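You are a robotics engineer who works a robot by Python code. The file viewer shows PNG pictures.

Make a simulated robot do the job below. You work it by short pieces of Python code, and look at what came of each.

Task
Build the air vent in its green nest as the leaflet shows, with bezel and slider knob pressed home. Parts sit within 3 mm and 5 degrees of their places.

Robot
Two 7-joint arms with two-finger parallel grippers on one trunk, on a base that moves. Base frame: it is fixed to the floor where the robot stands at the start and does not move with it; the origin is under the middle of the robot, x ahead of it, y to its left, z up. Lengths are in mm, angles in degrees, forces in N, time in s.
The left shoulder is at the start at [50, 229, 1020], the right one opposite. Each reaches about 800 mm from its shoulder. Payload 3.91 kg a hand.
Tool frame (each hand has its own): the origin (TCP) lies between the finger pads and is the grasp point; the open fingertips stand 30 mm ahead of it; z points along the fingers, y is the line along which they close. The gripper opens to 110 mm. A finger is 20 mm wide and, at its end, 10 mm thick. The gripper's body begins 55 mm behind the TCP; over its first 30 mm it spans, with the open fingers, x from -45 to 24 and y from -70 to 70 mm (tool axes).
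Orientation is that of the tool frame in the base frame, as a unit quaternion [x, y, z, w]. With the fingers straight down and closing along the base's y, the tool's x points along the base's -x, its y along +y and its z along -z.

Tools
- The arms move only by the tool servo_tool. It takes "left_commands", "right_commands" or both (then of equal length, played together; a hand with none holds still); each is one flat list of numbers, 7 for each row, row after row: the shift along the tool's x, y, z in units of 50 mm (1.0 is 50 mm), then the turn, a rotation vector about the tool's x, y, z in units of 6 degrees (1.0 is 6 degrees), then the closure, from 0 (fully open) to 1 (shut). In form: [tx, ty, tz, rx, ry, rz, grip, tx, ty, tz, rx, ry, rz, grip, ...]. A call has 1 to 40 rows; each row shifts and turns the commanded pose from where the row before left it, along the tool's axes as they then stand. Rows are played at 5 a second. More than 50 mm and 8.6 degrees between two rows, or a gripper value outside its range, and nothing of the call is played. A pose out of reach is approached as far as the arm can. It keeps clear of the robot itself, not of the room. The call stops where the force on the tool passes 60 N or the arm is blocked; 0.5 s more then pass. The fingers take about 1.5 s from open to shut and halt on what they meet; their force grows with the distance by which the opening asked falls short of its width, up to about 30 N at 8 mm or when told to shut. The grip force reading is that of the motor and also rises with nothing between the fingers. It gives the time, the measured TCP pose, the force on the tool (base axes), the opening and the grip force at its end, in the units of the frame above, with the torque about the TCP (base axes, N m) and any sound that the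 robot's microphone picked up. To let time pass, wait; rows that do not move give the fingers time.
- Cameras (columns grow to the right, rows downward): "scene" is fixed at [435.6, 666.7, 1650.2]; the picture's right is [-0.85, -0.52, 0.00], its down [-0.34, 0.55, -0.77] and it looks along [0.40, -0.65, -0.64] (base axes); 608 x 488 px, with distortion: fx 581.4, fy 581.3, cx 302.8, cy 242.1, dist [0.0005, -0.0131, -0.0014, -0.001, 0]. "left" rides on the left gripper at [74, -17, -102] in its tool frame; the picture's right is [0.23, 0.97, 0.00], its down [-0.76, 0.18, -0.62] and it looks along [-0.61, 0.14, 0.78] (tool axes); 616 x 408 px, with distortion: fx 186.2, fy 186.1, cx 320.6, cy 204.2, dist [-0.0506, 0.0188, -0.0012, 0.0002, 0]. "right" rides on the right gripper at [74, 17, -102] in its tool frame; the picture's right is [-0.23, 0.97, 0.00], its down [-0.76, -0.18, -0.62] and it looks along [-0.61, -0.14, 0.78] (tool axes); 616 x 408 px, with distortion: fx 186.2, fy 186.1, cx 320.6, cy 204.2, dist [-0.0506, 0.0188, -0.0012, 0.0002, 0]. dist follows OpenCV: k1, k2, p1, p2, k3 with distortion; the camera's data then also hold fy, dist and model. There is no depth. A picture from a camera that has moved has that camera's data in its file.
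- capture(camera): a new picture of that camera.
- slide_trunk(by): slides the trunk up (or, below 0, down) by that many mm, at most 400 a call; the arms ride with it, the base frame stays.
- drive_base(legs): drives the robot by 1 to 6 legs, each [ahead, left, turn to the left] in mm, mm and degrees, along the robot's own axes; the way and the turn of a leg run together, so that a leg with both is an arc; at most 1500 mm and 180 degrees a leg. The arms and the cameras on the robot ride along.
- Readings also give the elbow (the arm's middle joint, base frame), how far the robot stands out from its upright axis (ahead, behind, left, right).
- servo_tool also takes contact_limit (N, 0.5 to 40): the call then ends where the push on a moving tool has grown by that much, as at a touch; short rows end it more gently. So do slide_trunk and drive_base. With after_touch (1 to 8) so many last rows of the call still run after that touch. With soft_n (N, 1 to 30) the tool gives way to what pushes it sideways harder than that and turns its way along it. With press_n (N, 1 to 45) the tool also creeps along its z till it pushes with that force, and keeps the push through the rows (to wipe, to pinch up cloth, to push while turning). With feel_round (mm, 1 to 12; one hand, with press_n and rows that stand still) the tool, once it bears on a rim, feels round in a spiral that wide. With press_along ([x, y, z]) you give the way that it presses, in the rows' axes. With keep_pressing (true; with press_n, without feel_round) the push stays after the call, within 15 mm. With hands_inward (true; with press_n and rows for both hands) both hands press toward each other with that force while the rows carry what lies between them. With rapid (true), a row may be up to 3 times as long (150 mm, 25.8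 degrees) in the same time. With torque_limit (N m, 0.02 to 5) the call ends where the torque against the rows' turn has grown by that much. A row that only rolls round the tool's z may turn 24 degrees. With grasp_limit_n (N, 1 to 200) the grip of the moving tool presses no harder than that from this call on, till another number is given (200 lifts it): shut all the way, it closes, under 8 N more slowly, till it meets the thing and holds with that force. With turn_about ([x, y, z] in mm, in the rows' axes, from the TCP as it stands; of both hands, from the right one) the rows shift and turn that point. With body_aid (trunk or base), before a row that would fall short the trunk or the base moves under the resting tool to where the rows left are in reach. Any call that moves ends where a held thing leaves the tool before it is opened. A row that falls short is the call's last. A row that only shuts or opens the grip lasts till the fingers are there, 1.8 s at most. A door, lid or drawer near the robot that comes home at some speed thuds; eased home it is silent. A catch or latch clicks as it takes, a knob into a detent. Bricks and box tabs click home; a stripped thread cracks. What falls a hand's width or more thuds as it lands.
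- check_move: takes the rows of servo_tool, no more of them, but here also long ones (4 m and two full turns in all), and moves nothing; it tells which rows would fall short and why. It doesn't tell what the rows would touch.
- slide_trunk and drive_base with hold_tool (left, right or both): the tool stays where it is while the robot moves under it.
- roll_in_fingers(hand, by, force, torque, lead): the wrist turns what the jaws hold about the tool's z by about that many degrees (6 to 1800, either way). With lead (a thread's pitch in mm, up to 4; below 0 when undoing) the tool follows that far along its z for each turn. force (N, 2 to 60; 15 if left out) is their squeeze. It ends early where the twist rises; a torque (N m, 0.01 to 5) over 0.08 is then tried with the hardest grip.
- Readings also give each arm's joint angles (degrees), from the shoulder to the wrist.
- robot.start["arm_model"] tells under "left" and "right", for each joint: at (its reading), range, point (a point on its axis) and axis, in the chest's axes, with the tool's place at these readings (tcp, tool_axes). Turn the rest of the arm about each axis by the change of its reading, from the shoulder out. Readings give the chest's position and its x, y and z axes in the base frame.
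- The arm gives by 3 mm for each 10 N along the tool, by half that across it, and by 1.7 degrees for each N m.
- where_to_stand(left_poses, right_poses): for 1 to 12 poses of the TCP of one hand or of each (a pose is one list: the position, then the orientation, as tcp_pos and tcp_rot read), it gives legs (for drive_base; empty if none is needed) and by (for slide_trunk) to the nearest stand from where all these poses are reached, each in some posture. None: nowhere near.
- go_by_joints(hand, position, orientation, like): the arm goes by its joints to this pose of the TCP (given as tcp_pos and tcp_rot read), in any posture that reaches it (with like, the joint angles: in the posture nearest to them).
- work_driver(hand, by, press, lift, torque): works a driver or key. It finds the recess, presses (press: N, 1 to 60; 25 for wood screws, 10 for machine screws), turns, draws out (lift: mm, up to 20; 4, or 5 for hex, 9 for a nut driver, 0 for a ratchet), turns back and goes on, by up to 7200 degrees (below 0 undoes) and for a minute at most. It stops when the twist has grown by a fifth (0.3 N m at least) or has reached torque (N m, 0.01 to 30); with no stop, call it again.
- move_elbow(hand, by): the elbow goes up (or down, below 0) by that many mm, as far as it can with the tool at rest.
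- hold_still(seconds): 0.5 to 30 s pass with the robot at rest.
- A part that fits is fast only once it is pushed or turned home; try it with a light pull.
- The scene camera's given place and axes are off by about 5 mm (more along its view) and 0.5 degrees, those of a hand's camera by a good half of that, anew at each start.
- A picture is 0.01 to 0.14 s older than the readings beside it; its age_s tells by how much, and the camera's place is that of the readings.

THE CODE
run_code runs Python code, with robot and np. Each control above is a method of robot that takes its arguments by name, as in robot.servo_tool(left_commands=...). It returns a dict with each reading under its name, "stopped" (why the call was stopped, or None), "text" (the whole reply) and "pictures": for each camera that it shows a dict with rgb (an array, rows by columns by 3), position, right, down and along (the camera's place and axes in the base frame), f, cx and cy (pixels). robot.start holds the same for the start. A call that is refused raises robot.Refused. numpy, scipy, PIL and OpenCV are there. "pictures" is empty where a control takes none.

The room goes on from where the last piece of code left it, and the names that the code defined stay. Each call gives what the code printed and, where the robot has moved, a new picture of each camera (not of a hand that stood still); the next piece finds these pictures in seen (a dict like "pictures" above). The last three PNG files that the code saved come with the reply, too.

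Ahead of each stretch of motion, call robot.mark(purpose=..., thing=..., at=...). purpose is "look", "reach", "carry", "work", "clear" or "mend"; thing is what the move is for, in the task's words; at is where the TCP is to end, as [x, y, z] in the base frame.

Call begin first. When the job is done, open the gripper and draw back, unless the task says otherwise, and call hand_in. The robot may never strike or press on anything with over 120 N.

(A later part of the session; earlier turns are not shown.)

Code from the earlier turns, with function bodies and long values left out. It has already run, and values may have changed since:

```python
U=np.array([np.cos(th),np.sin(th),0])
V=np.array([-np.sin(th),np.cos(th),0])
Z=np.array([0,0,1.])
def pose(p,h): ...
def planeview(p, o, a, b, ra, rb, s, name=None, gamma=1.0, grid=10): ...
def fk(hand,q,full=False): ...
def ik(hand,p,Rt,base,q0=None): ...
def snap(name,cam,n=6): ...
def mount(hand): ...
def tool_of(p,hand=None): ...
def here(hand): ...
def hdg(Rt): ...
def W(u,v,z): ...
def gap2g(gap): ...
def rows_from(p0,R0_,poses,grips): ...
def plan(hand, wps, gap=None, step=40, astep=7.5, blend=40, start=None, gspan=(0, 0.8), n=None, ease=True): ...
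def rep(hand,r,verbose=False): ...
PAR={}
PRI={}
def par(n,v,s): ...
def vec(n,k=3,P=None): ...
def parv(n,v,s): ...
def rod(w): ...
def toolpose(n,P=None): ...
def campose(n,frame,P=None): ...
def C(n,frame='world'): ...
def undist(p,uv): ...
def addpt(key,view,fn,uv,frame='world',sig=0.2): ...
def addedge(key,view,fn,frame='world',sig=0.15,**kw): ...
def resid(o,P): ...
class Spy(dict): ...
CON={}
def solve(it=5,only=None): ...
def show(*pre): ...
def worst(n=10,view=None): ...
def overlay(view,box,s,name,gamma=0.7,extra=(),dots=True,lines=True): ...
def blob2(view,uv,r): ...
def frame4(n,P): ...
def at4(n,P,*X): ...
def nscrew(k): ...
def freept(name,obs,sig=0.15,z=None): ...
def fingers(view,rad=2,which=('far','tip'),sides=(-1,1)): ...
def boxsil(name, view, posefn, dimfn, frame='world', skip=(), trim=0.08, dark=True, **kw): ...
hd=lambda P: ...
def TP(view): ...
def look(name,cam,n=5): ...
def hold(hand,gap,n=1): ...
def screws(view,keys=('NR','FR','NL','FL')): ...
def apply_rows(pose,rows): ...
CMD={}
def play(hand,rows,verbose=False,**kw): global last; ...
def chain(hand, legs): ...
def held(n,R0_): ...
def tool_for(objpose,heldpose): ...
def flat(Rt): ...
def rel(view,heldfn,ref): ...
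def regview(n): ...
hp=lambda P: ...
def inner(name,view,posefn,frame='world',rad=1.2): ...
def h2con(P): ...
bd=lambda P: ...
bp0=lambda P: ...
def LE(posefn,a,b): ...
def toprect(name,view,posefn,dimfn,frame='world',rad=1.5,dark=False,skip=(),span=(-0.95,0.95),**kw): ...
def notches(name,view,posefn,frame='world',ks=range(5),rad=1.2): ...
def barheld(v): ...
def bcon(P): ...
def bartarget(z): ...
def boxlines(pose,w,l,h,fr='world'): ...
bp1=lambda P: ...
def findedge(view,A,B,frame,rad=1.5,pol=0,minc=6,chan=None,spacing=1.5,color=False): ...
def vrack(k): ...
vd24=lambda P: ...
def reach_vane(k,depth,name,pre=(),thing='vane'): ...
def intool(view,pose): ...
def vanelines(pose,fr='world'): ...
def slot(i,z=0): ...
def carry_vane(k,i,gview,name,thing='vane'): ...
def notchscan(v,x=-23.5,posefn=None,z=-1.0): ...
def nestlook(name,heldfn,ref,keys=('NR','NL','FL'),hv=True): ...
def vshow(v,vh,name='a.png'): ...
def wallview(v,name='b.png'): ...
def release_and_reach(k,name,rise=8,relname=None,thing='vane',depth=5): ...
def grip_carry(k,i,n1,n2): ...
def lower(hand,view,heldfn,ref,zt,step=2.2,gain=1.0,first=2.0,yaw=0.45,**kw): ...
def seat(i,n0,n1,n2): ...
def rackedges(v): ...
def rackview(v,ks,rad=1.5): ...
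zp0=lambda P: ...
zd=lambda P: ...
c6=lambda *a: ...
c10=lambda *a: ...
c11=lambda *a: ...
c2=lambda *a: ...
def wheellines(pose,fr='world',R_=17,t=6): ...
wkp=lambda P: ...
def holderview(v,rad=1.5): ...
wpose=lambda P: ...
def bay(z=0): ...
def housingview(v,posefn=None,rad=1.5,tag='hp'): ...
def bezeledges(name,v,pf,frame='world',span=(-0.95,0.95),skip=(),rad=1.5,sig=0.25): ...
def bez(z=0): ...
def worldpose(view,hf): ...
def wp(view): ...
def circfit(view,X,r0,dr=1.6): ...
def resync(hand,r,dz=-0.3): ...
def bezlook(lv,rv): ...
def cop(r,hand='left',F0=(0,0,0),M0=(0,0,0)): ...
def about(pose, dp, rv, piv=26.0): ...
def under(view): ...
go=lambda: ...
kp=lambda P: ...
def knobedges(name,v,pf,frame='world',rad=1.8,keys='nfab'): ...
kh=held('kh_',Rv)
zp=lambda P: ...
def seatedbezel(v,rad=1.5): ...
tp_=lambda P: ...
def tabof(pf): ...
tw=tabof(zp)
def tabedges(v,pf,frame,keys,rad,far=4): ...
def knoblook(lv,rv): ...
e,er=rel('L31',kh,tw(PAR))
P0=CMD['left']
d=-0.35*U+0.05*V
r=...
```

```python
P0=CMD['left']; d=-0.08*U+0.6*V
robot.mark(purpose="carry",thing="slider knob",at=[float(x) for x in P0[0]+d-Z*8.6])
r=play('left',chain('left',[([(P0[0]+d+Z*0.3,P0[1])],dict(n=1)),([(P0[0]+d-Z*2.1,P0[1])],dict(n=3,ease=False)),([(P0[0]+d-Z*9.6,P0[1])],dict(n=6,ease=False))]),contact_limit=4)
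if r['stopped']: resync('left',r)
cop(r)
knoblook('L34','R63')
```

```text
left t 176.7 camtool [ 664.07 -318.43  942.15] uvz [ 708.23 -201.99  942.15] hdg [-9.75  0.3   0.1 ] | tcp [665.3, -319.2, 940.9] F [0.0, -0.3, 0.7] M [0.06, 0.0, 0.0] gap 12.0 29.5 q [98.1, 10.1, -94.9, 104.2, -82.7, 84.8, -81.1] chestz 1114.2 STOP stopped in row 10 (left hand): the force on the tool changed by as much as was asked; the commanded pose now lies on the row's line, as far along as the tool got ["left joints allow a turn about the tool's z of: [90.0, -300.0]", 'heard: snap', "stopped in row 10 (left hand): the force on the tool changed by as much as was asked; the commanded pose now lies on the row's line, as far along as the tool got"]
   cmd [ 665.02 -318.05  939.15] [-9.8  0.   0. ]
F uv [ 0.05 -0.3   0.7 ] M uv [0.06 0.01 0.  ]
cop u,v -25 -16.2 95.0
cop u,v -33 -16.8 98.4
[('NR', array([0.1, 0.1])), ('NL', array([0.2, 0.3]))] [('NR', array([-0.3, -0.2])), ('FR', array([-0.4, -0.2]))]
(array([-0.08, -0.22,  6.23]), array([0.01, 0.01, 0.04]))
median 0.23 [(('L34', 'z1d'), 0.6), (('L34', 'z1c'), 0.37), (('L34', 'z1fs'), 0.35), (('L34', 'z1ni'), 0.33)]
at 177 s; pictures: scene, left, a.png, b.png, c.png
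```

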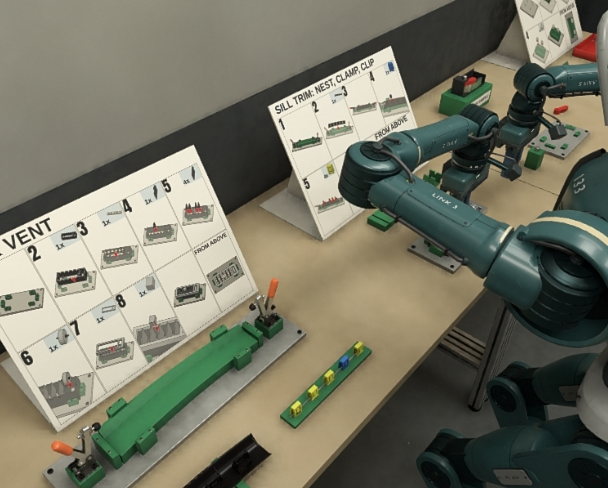

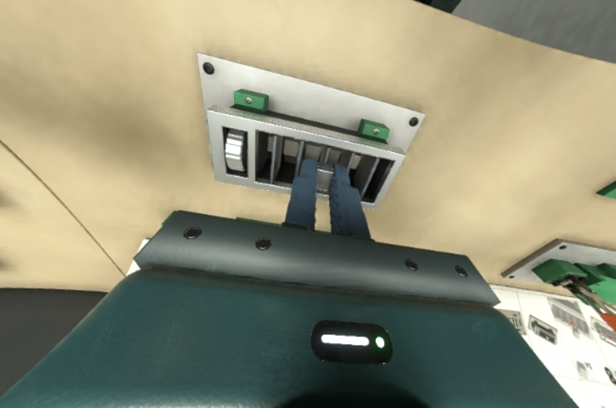

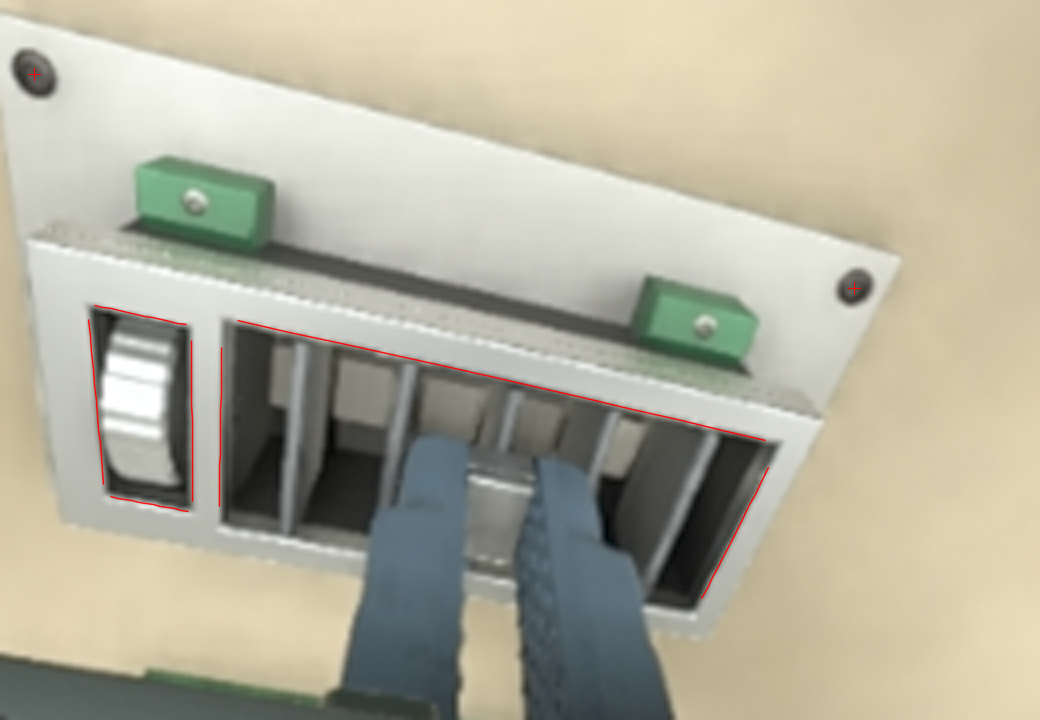

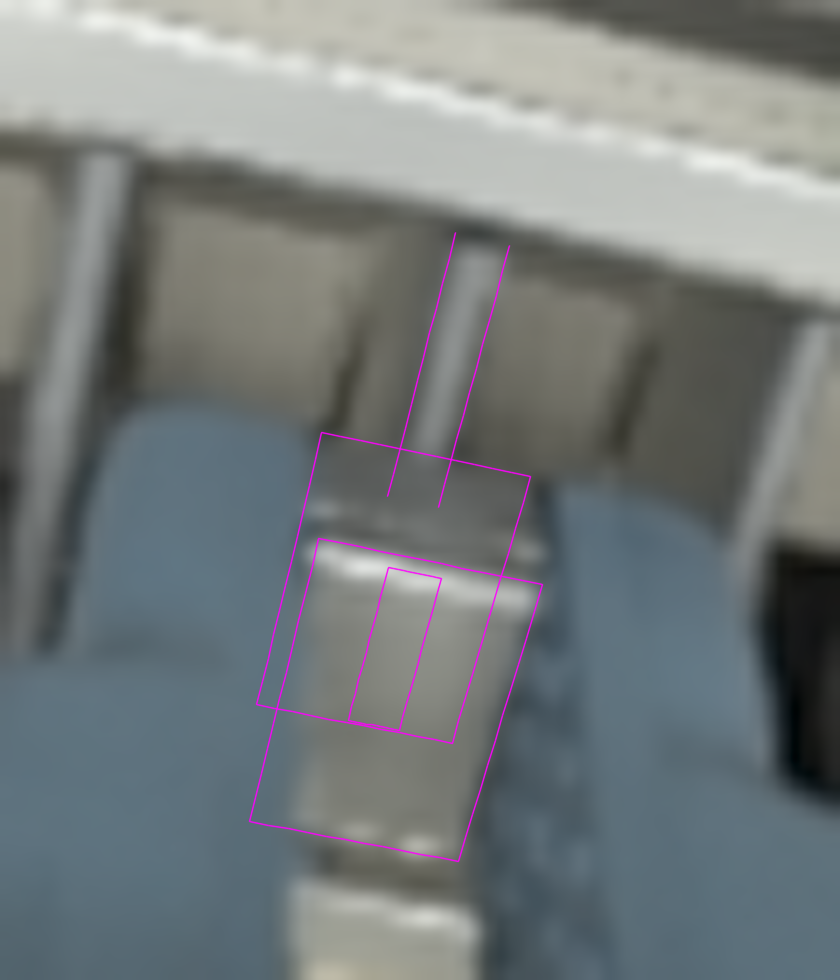

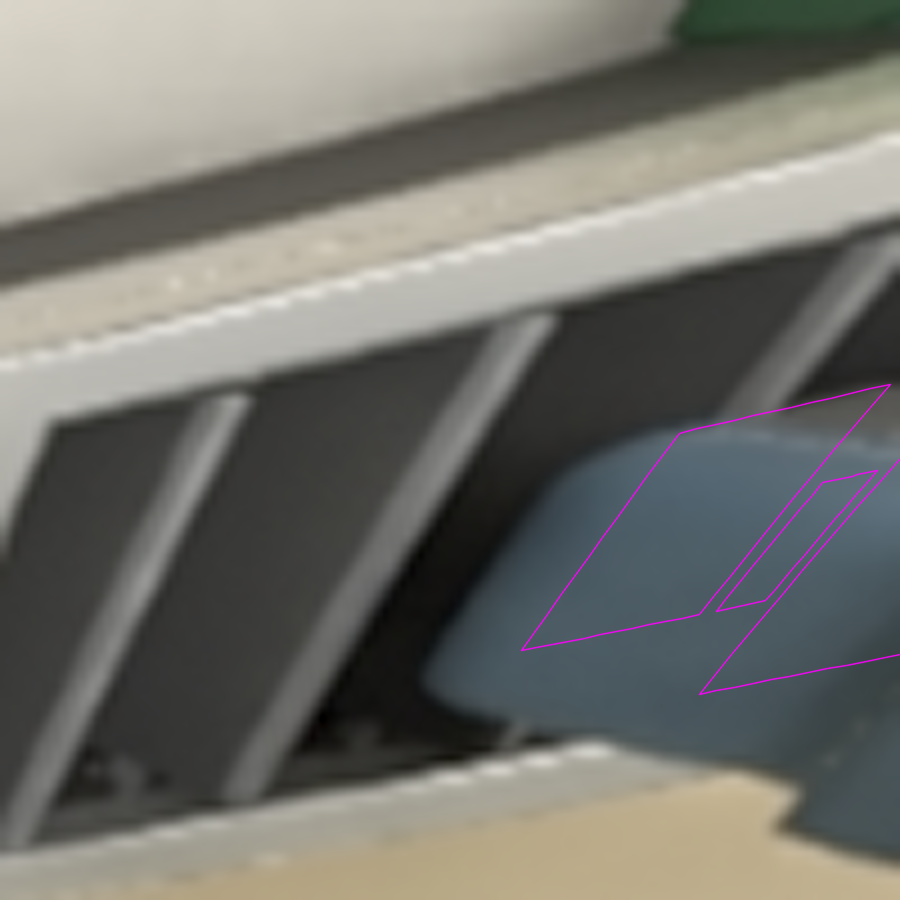

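```python
PK=CMD['left']
robot.mark(purpose="work",thing="slider knob",at=[float(x) for x in PK[0]])
r=play('left',[0,0,0,0,0,0,1.0]*5,press_n=15); cop(r)
look('L35','left',3); look('R64','right',3)
overlay('R64',(416,45,616,185),5,'a.png',gamma=0.7,lines=False)
Fz=r['left_wrist_force'][2]
assert 8<Fz<22 and not r['stopped']
up=Fz*0.43
r=play('left',[0,0,-up/2/50,0,0,0,1.0]*2+[0,0,-1.8/50,0,0,0,1.0]*2+[0,0,0,0,0,0,1.0]*2); print(r.get('left_mean force'))
resync('left',r,0)
look('L36','left'); look('R65','right')
for lv in('L35','L36'):
    print(screws(lv,('NR','NL'))); solve(4,only=('vt_'+lv,'vr_'+lv)); print(lv,rel(lv,kh,tw(PAR)))
overlay('R65',(416,45,616,185),5,'b.png',gamma=0.7,lines=False)
overlay('L36',(190,45,450,225),4,'c.png',gamma=0.7,lines=False);
```

```text
left t 177.9 camtool [ 665.   -318.77  942.25] uvz [ 709.2  -202.17  942.25] hdg [-9.8   0.05 -0.3 ] | tcp [663.9, -318.2, 939.6] F [-0.5, -0.3, 15.5] M [-0.04, -0.03, -0.02] gap 12.0 30.2 q [98.0, 10.3, -94.9, 104.4, -83.2, 84.5, -81.0] chestz 1115.2 STOP None ["left joints allow a turn about the tool's z of: [90.0, -300.0]"]
   cmd [ 665.02 -318.05  941.22] [-9.8  0.   0. ]
F uv [-0.44 -0.38 15.5 ] M uv [-0.03 -0.04 -0.02]
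cop u,v -25 3.1 -1.6
cop u,v -33 3.3 -1.4
left t 179.2 camtool [ 664.7  -317.77  944.93] uvz [ 708.74 -201.23  944.93] hdg [-9.8   0.22  0.01] | tcp [664.4, -319.3, 942.6] F [-0.4, -1.2, -2.6] M [-0.05, -0.01, -0.04] gap 12.0 29.8 q [98.3, 10.3, -94.5, 104.4, -82.5, 85.1, -81.1] chestz 1113.9 STOP None ["left joints allow a turn about the tool's z of: [90.0, -300.0]"]
   cmd [ 665.02 -318.05  951.49] [-9.8  0.   0. ]
[0.28, -0.51, -1.05]
[('NR', array([-0.1,  0.3])), ('NL', array([0. , 0.4]))]
L35 (array([ 0.01, -0.36,  5.52]), array([-0.31, -0.21,  0.05]))
[('NR', array([ 0.5, -0.1])), ('NL', array([ 0.4, -0.3]))]
L36 (array([-0.61,  0.08,  8.73]), array([0.03, 0.06, 0.05]))
at 179 s; pictures: scene, a.png, b.png, c.png
```

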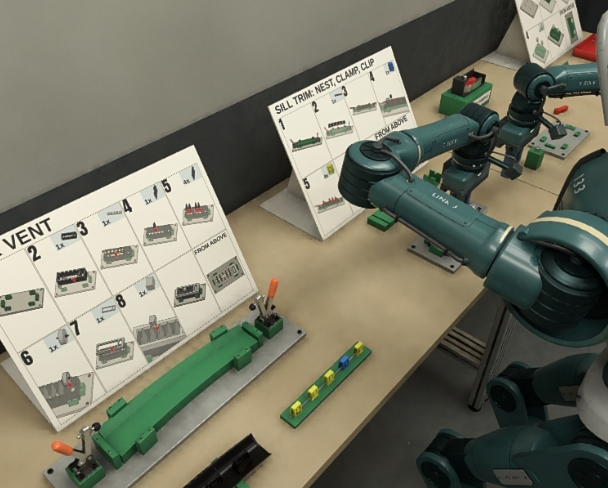

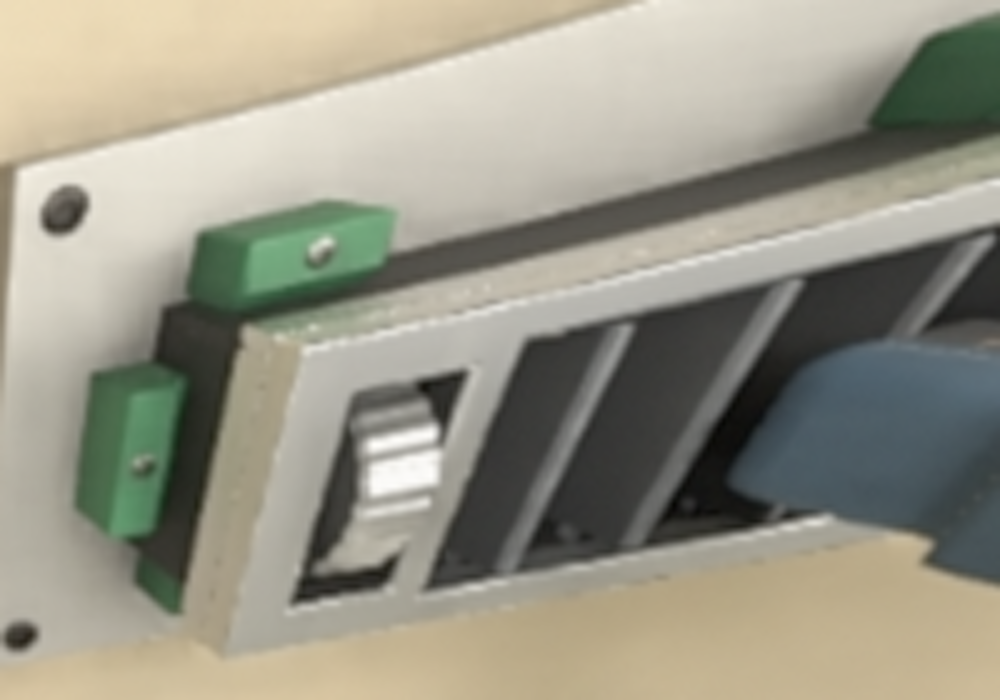

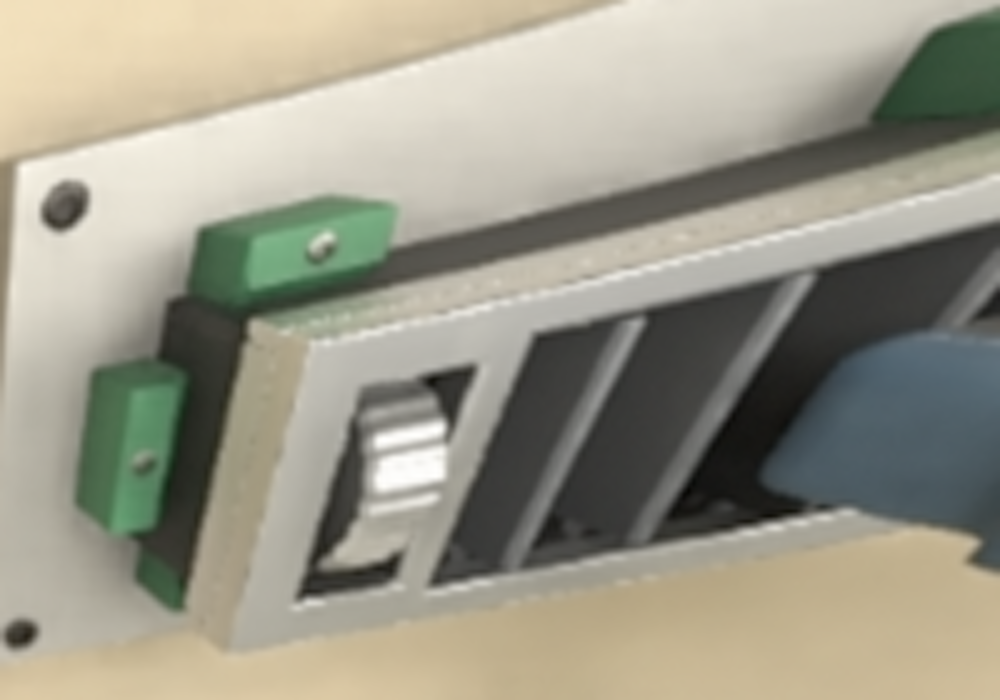

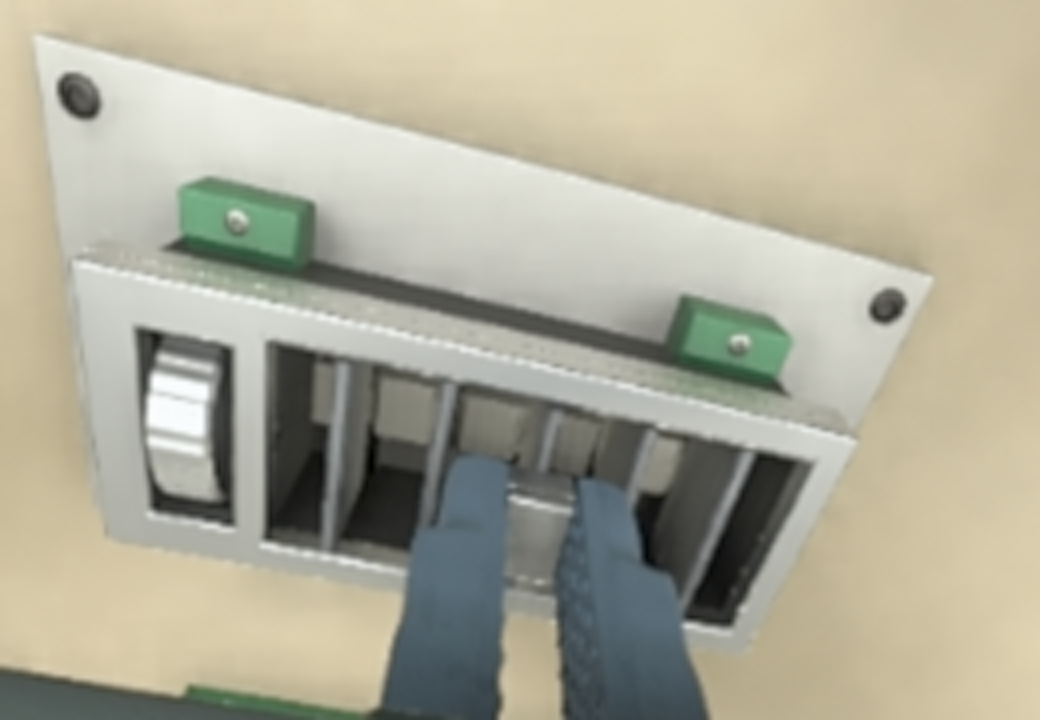

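```python
P0=CMD['left']; ps=P0[0]-Z*3.3+0.2*U
robot.mark(purpose="work",thing="slider knob",at=[float(x) for x in ps])
r=play('left',chain('left',[([(ps,P0[1])],dict(n=2,ease=False))]))
pe=ps+Z*110-U*25+V*10
robot.mark(purpose="clear",thing="slider knob",at=[float(x) for x in pe])
r=play('left',hold('left',27))
assert r['left_finger_gap']>22
look('L37','left',3)
r=play('left',chain('left',[([(ps+Z*14,P0[1])],dict(n=2,ease=False)),([(ps+Z*50,P0[1]),(pe,P0[1])],dict(step=35,blend=25,gap=70,gspan=(0,0.9)))]))
look('L38','left'); look('R66','right'); look('S9','scene')
overlay('L37',(190,45,450,225),4,'a.png',gamma=0.7,lines=False)
overlay('L38',(240,50,420,190),6,'b.png',gamma=0.7,lines=False)
overlay('R66',(416,45,616,185),5,'c.png',gamma=0.7,lines=False);
```

```text
left t 180.0 camtool [ 663.31 -317.96  941.99] uvz [ 707.4  -201.65  941.99] hdg [-9.84  0.33  0.03] | tcp [664.6, -318.7, 942.2] F [-0.3, -0.7, 0.8] M [-0.05, 0.05, -0.03] gap 12.0 30.3 q [98.0, 10.3, -94.8, 104.3, -82.8, 84.8, -81.2] chestz 1114.0 STOP None ["left joints allow a turn about the tool's z of: [90.0, -300.0]"]
   cmd [ 665.22 -318.08  940.46] [-9.8  0.   0. ]
left t 180.6 camtool [ 663.7  -317.26  941.43] uvz [ 707.67 -200.9   941.43] hdg [-9.74 -0.02  0.35] | tcp [664.5, -318.6, 942.1] F [0.8, -0.2, -1.0] M [-0.02, 0.02, -0.01] gap 27.2 0.1 q [98.2, 10.1, -94.9, 104.4, -83.0, 85.0, -80.9] chestz 1113.9 STOP None ["left joints allow a turn about the tool's z of: [90.0, -300.0]"]
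   cmd [ 665.22 -318.08  940.46] [-9.8  0.   0. ]
left t 182.4 camtool [ 642.22 -304.89 1050.79] uvz [ 684.41 -192.33 1050.79] hdg [-9.75  0.08 -0.01] | tcp [642.2, -304.9, 1051.1] F [0.7, -0.1, -0.4] M [0.04, -0.01, 0.03] gap 69.5 0.2 q [107.8, 11.4, -83.7, 105.4, -70.4, 94.4, -78.7] chestz 1113.9 STOP None ["left joints allow a turn about the tool's z of: [90.0, -300.0]"]
   cmd [ 642.26 -304.01 1050.46] [-9.8  0.   0. ]
at 182 s; pictures: scene, left, a.png, b.png, c.png
```

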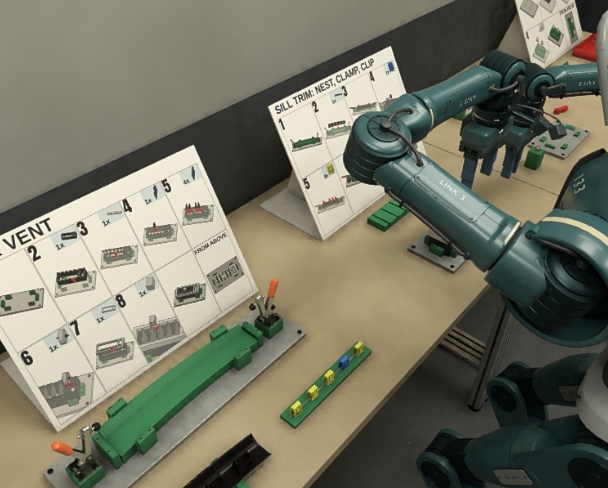

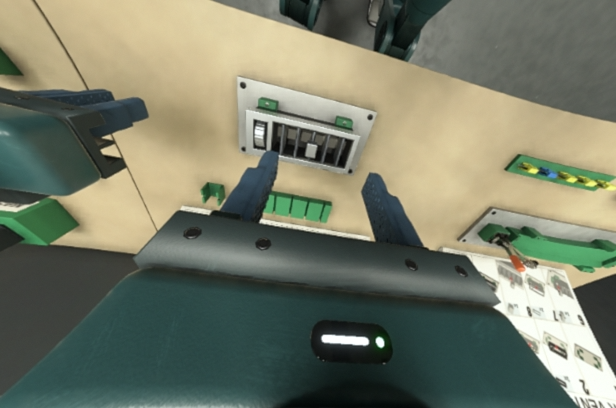

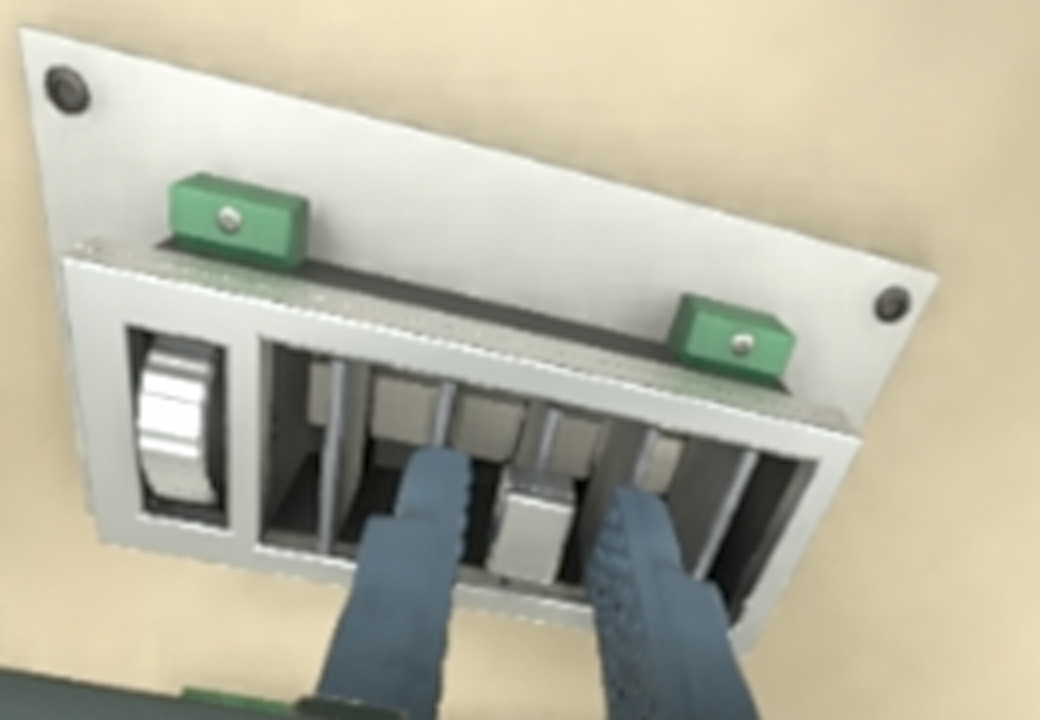

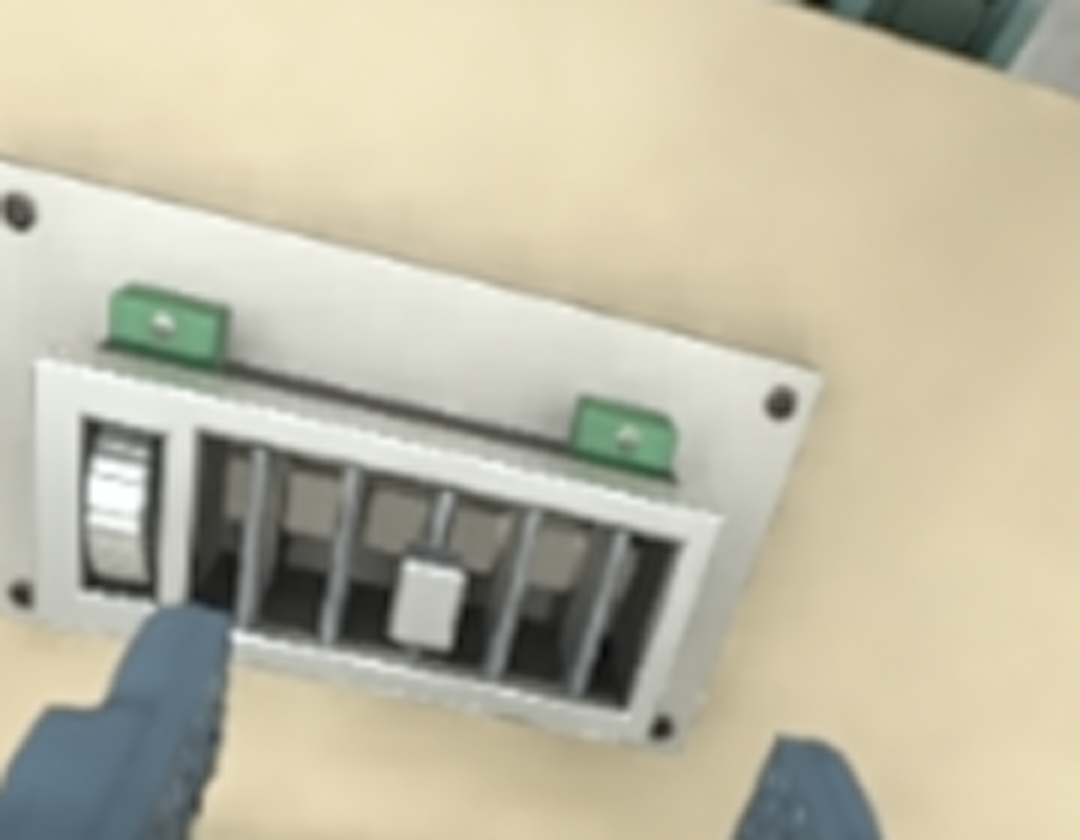

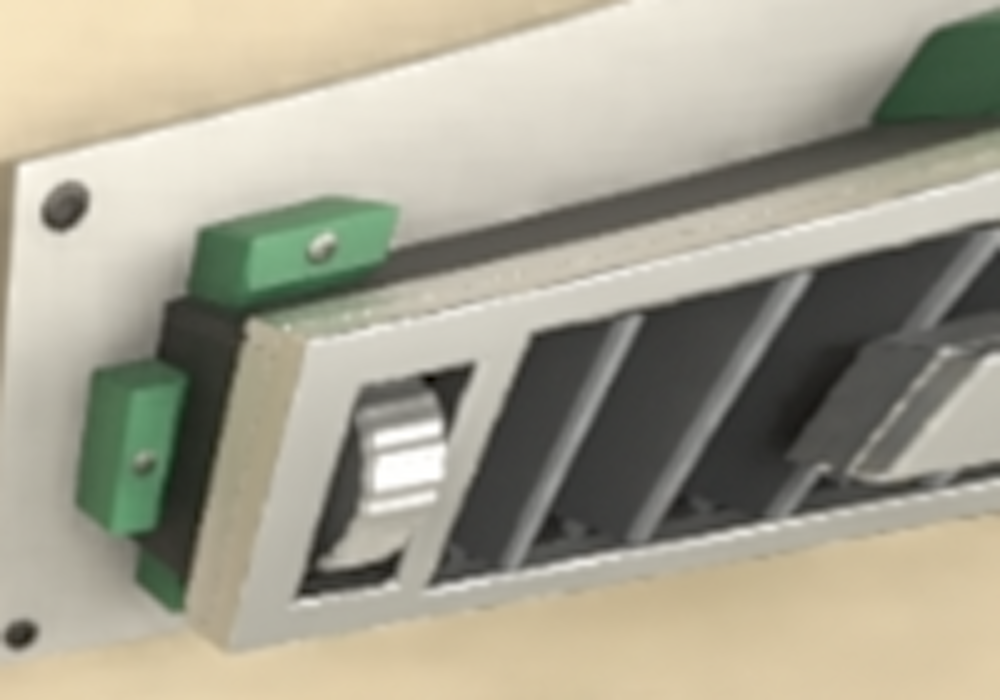

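```python
for v,ks in(('L37',('NR','NL')),('L38',('NR','NL','FR','FL')),('R66',('NR','FR'))):
    print(v,screws(v,ks)); solve(4,only=('vt_'+v,'vr_'+v))
show('b1_'); show('b_'); show('nest'); print(PAR['pitch'])
b1=frame4('b1_',PAR); oh,Rh_=hp(PAR); print('bar rel',Rh_.T@(b1[0]-oh))
ex=boxlines(zp(PAR),28.7,73.6,0)+boxlines(b1,PAR['b_w'],PAR['b_l'],0)+boxlines((tw(PAR)[0]+Z*5.5,Rh_),9,6,0)
for i in range(-2,3):
    o=slot(i,7.3)[0]; ex+=[(o-21*Rh_[:,0],o-12*Rh_[:,0]),(o+12*Rh_[:,0],o+21*Rh_[:,0])]
overlay('L38',(232,90,372,185),8,'a.png',gamma=0.6,lines=False,extra=ex)
overlay('L37',(195,90,415,215),5,'b.png',gamma=0.6,lines=False,extra=ex)
overlay('R66',(416,45,616,185),5,'c.png',gamma=0.7,lines=False,extra=ex+boxlines(hp(PAR),25,70,39.3)[4:]);
```

```text
L37 [('NR', array([-0.5,  0.2])), ('NL', array([-0.4,  0.8]))]
L38 [('NR', array([1.2, 0.4])), ('NL', array([0.9, 0.4])), ('FR', array([ 1. , -0.3])), ('FL', array([1. , 0.4]))]
R66 [('NR', array([0.7, 0.5])), ('FR', array([0.8, 0.6]))]
b1_0=665.47±0.17; b1_1=-318.36±0.28; b1_2=873.62±0.53; b1_3=170.22±0.24
b_w=7.12±0.03; b_l=51.26±0.14; b_h=11.22±0.42; b_c=-1.42±0.05; b_n=2.58±0.03
nest0=662.90±0.09; nest1=-332.53±0.07; nest2=859.04±0.24; nest3=-9.82±0.02
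19.922427119623883
bar rel [  0.37  13.94 -24.32]
at 182 s; pictures: a.png, b.png, c.png
```

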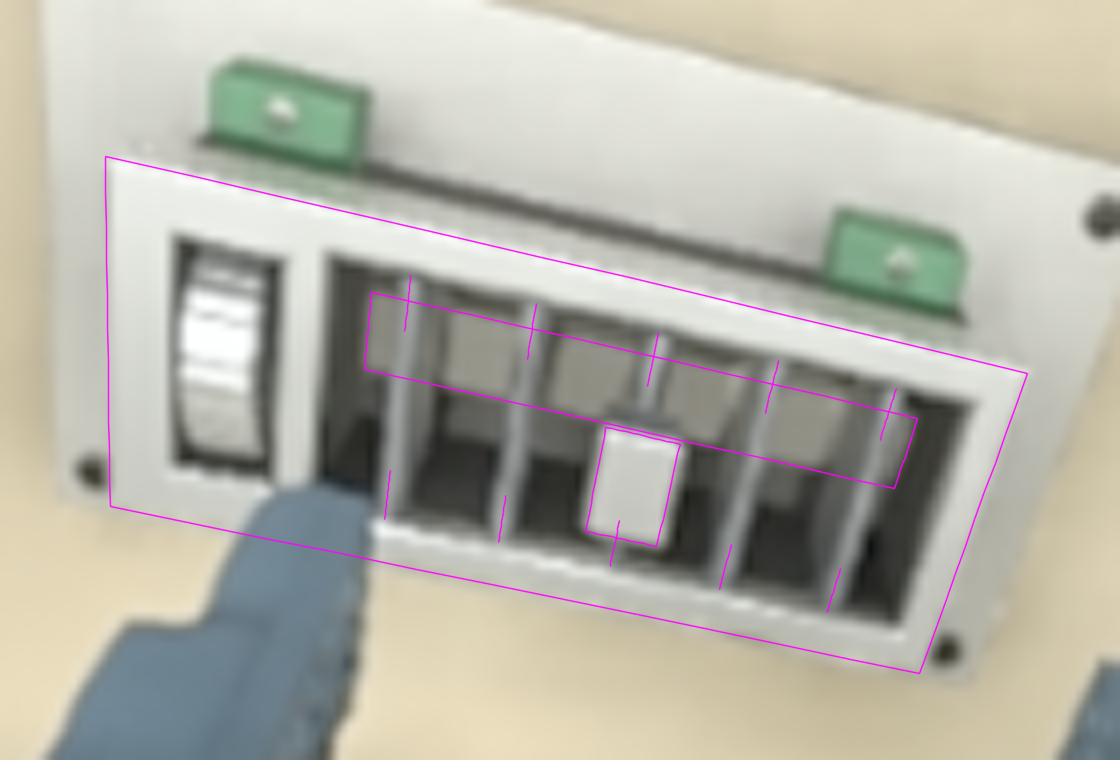

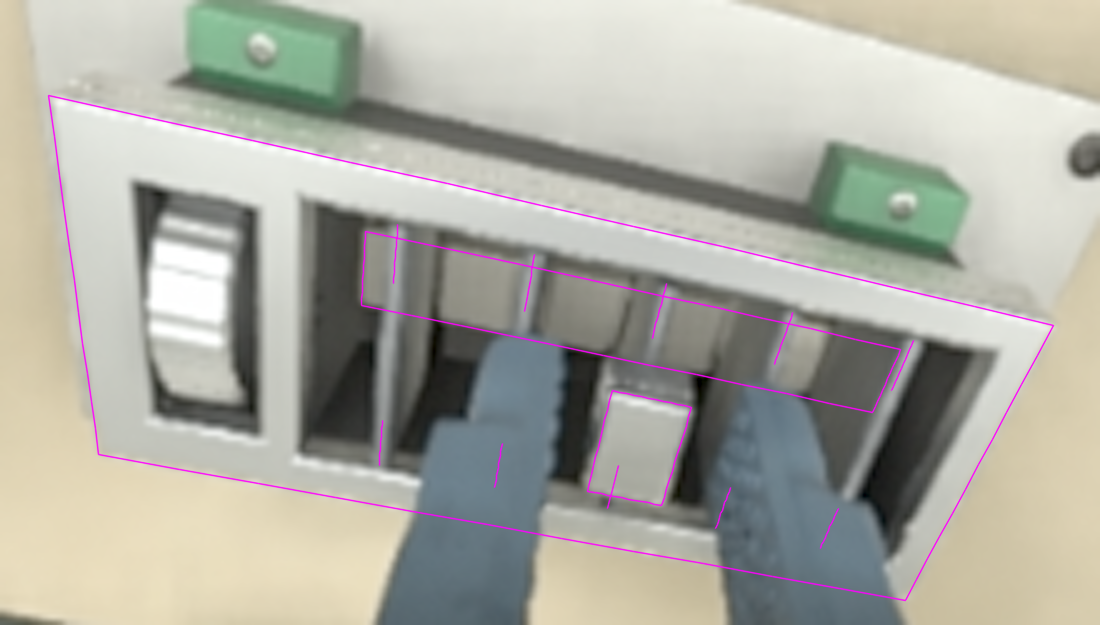

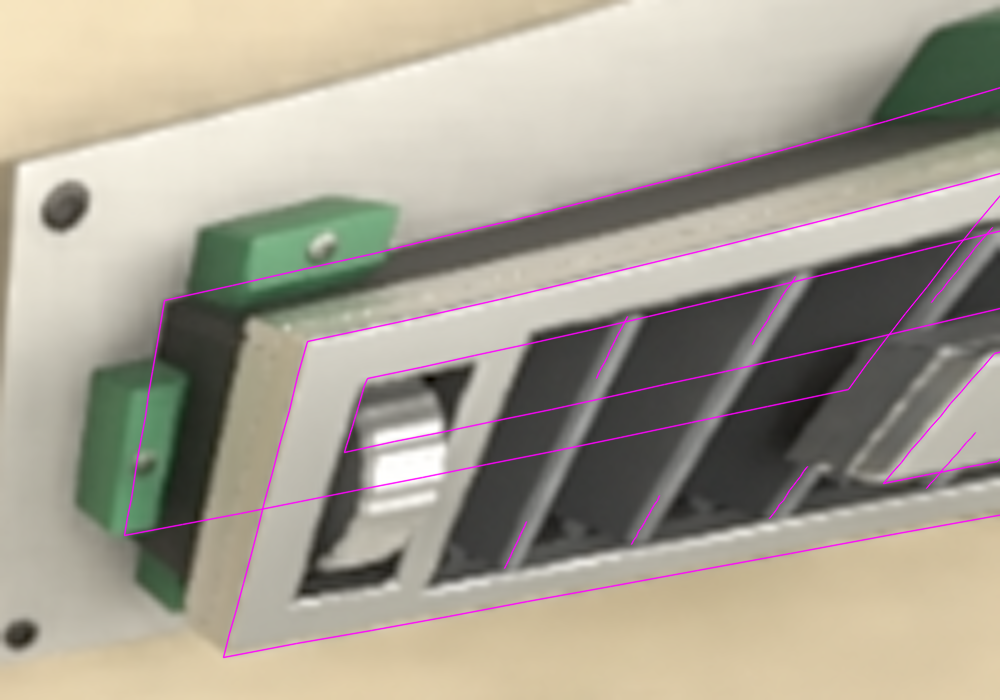

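Request:
hand_in()

```text
Handed in.
```

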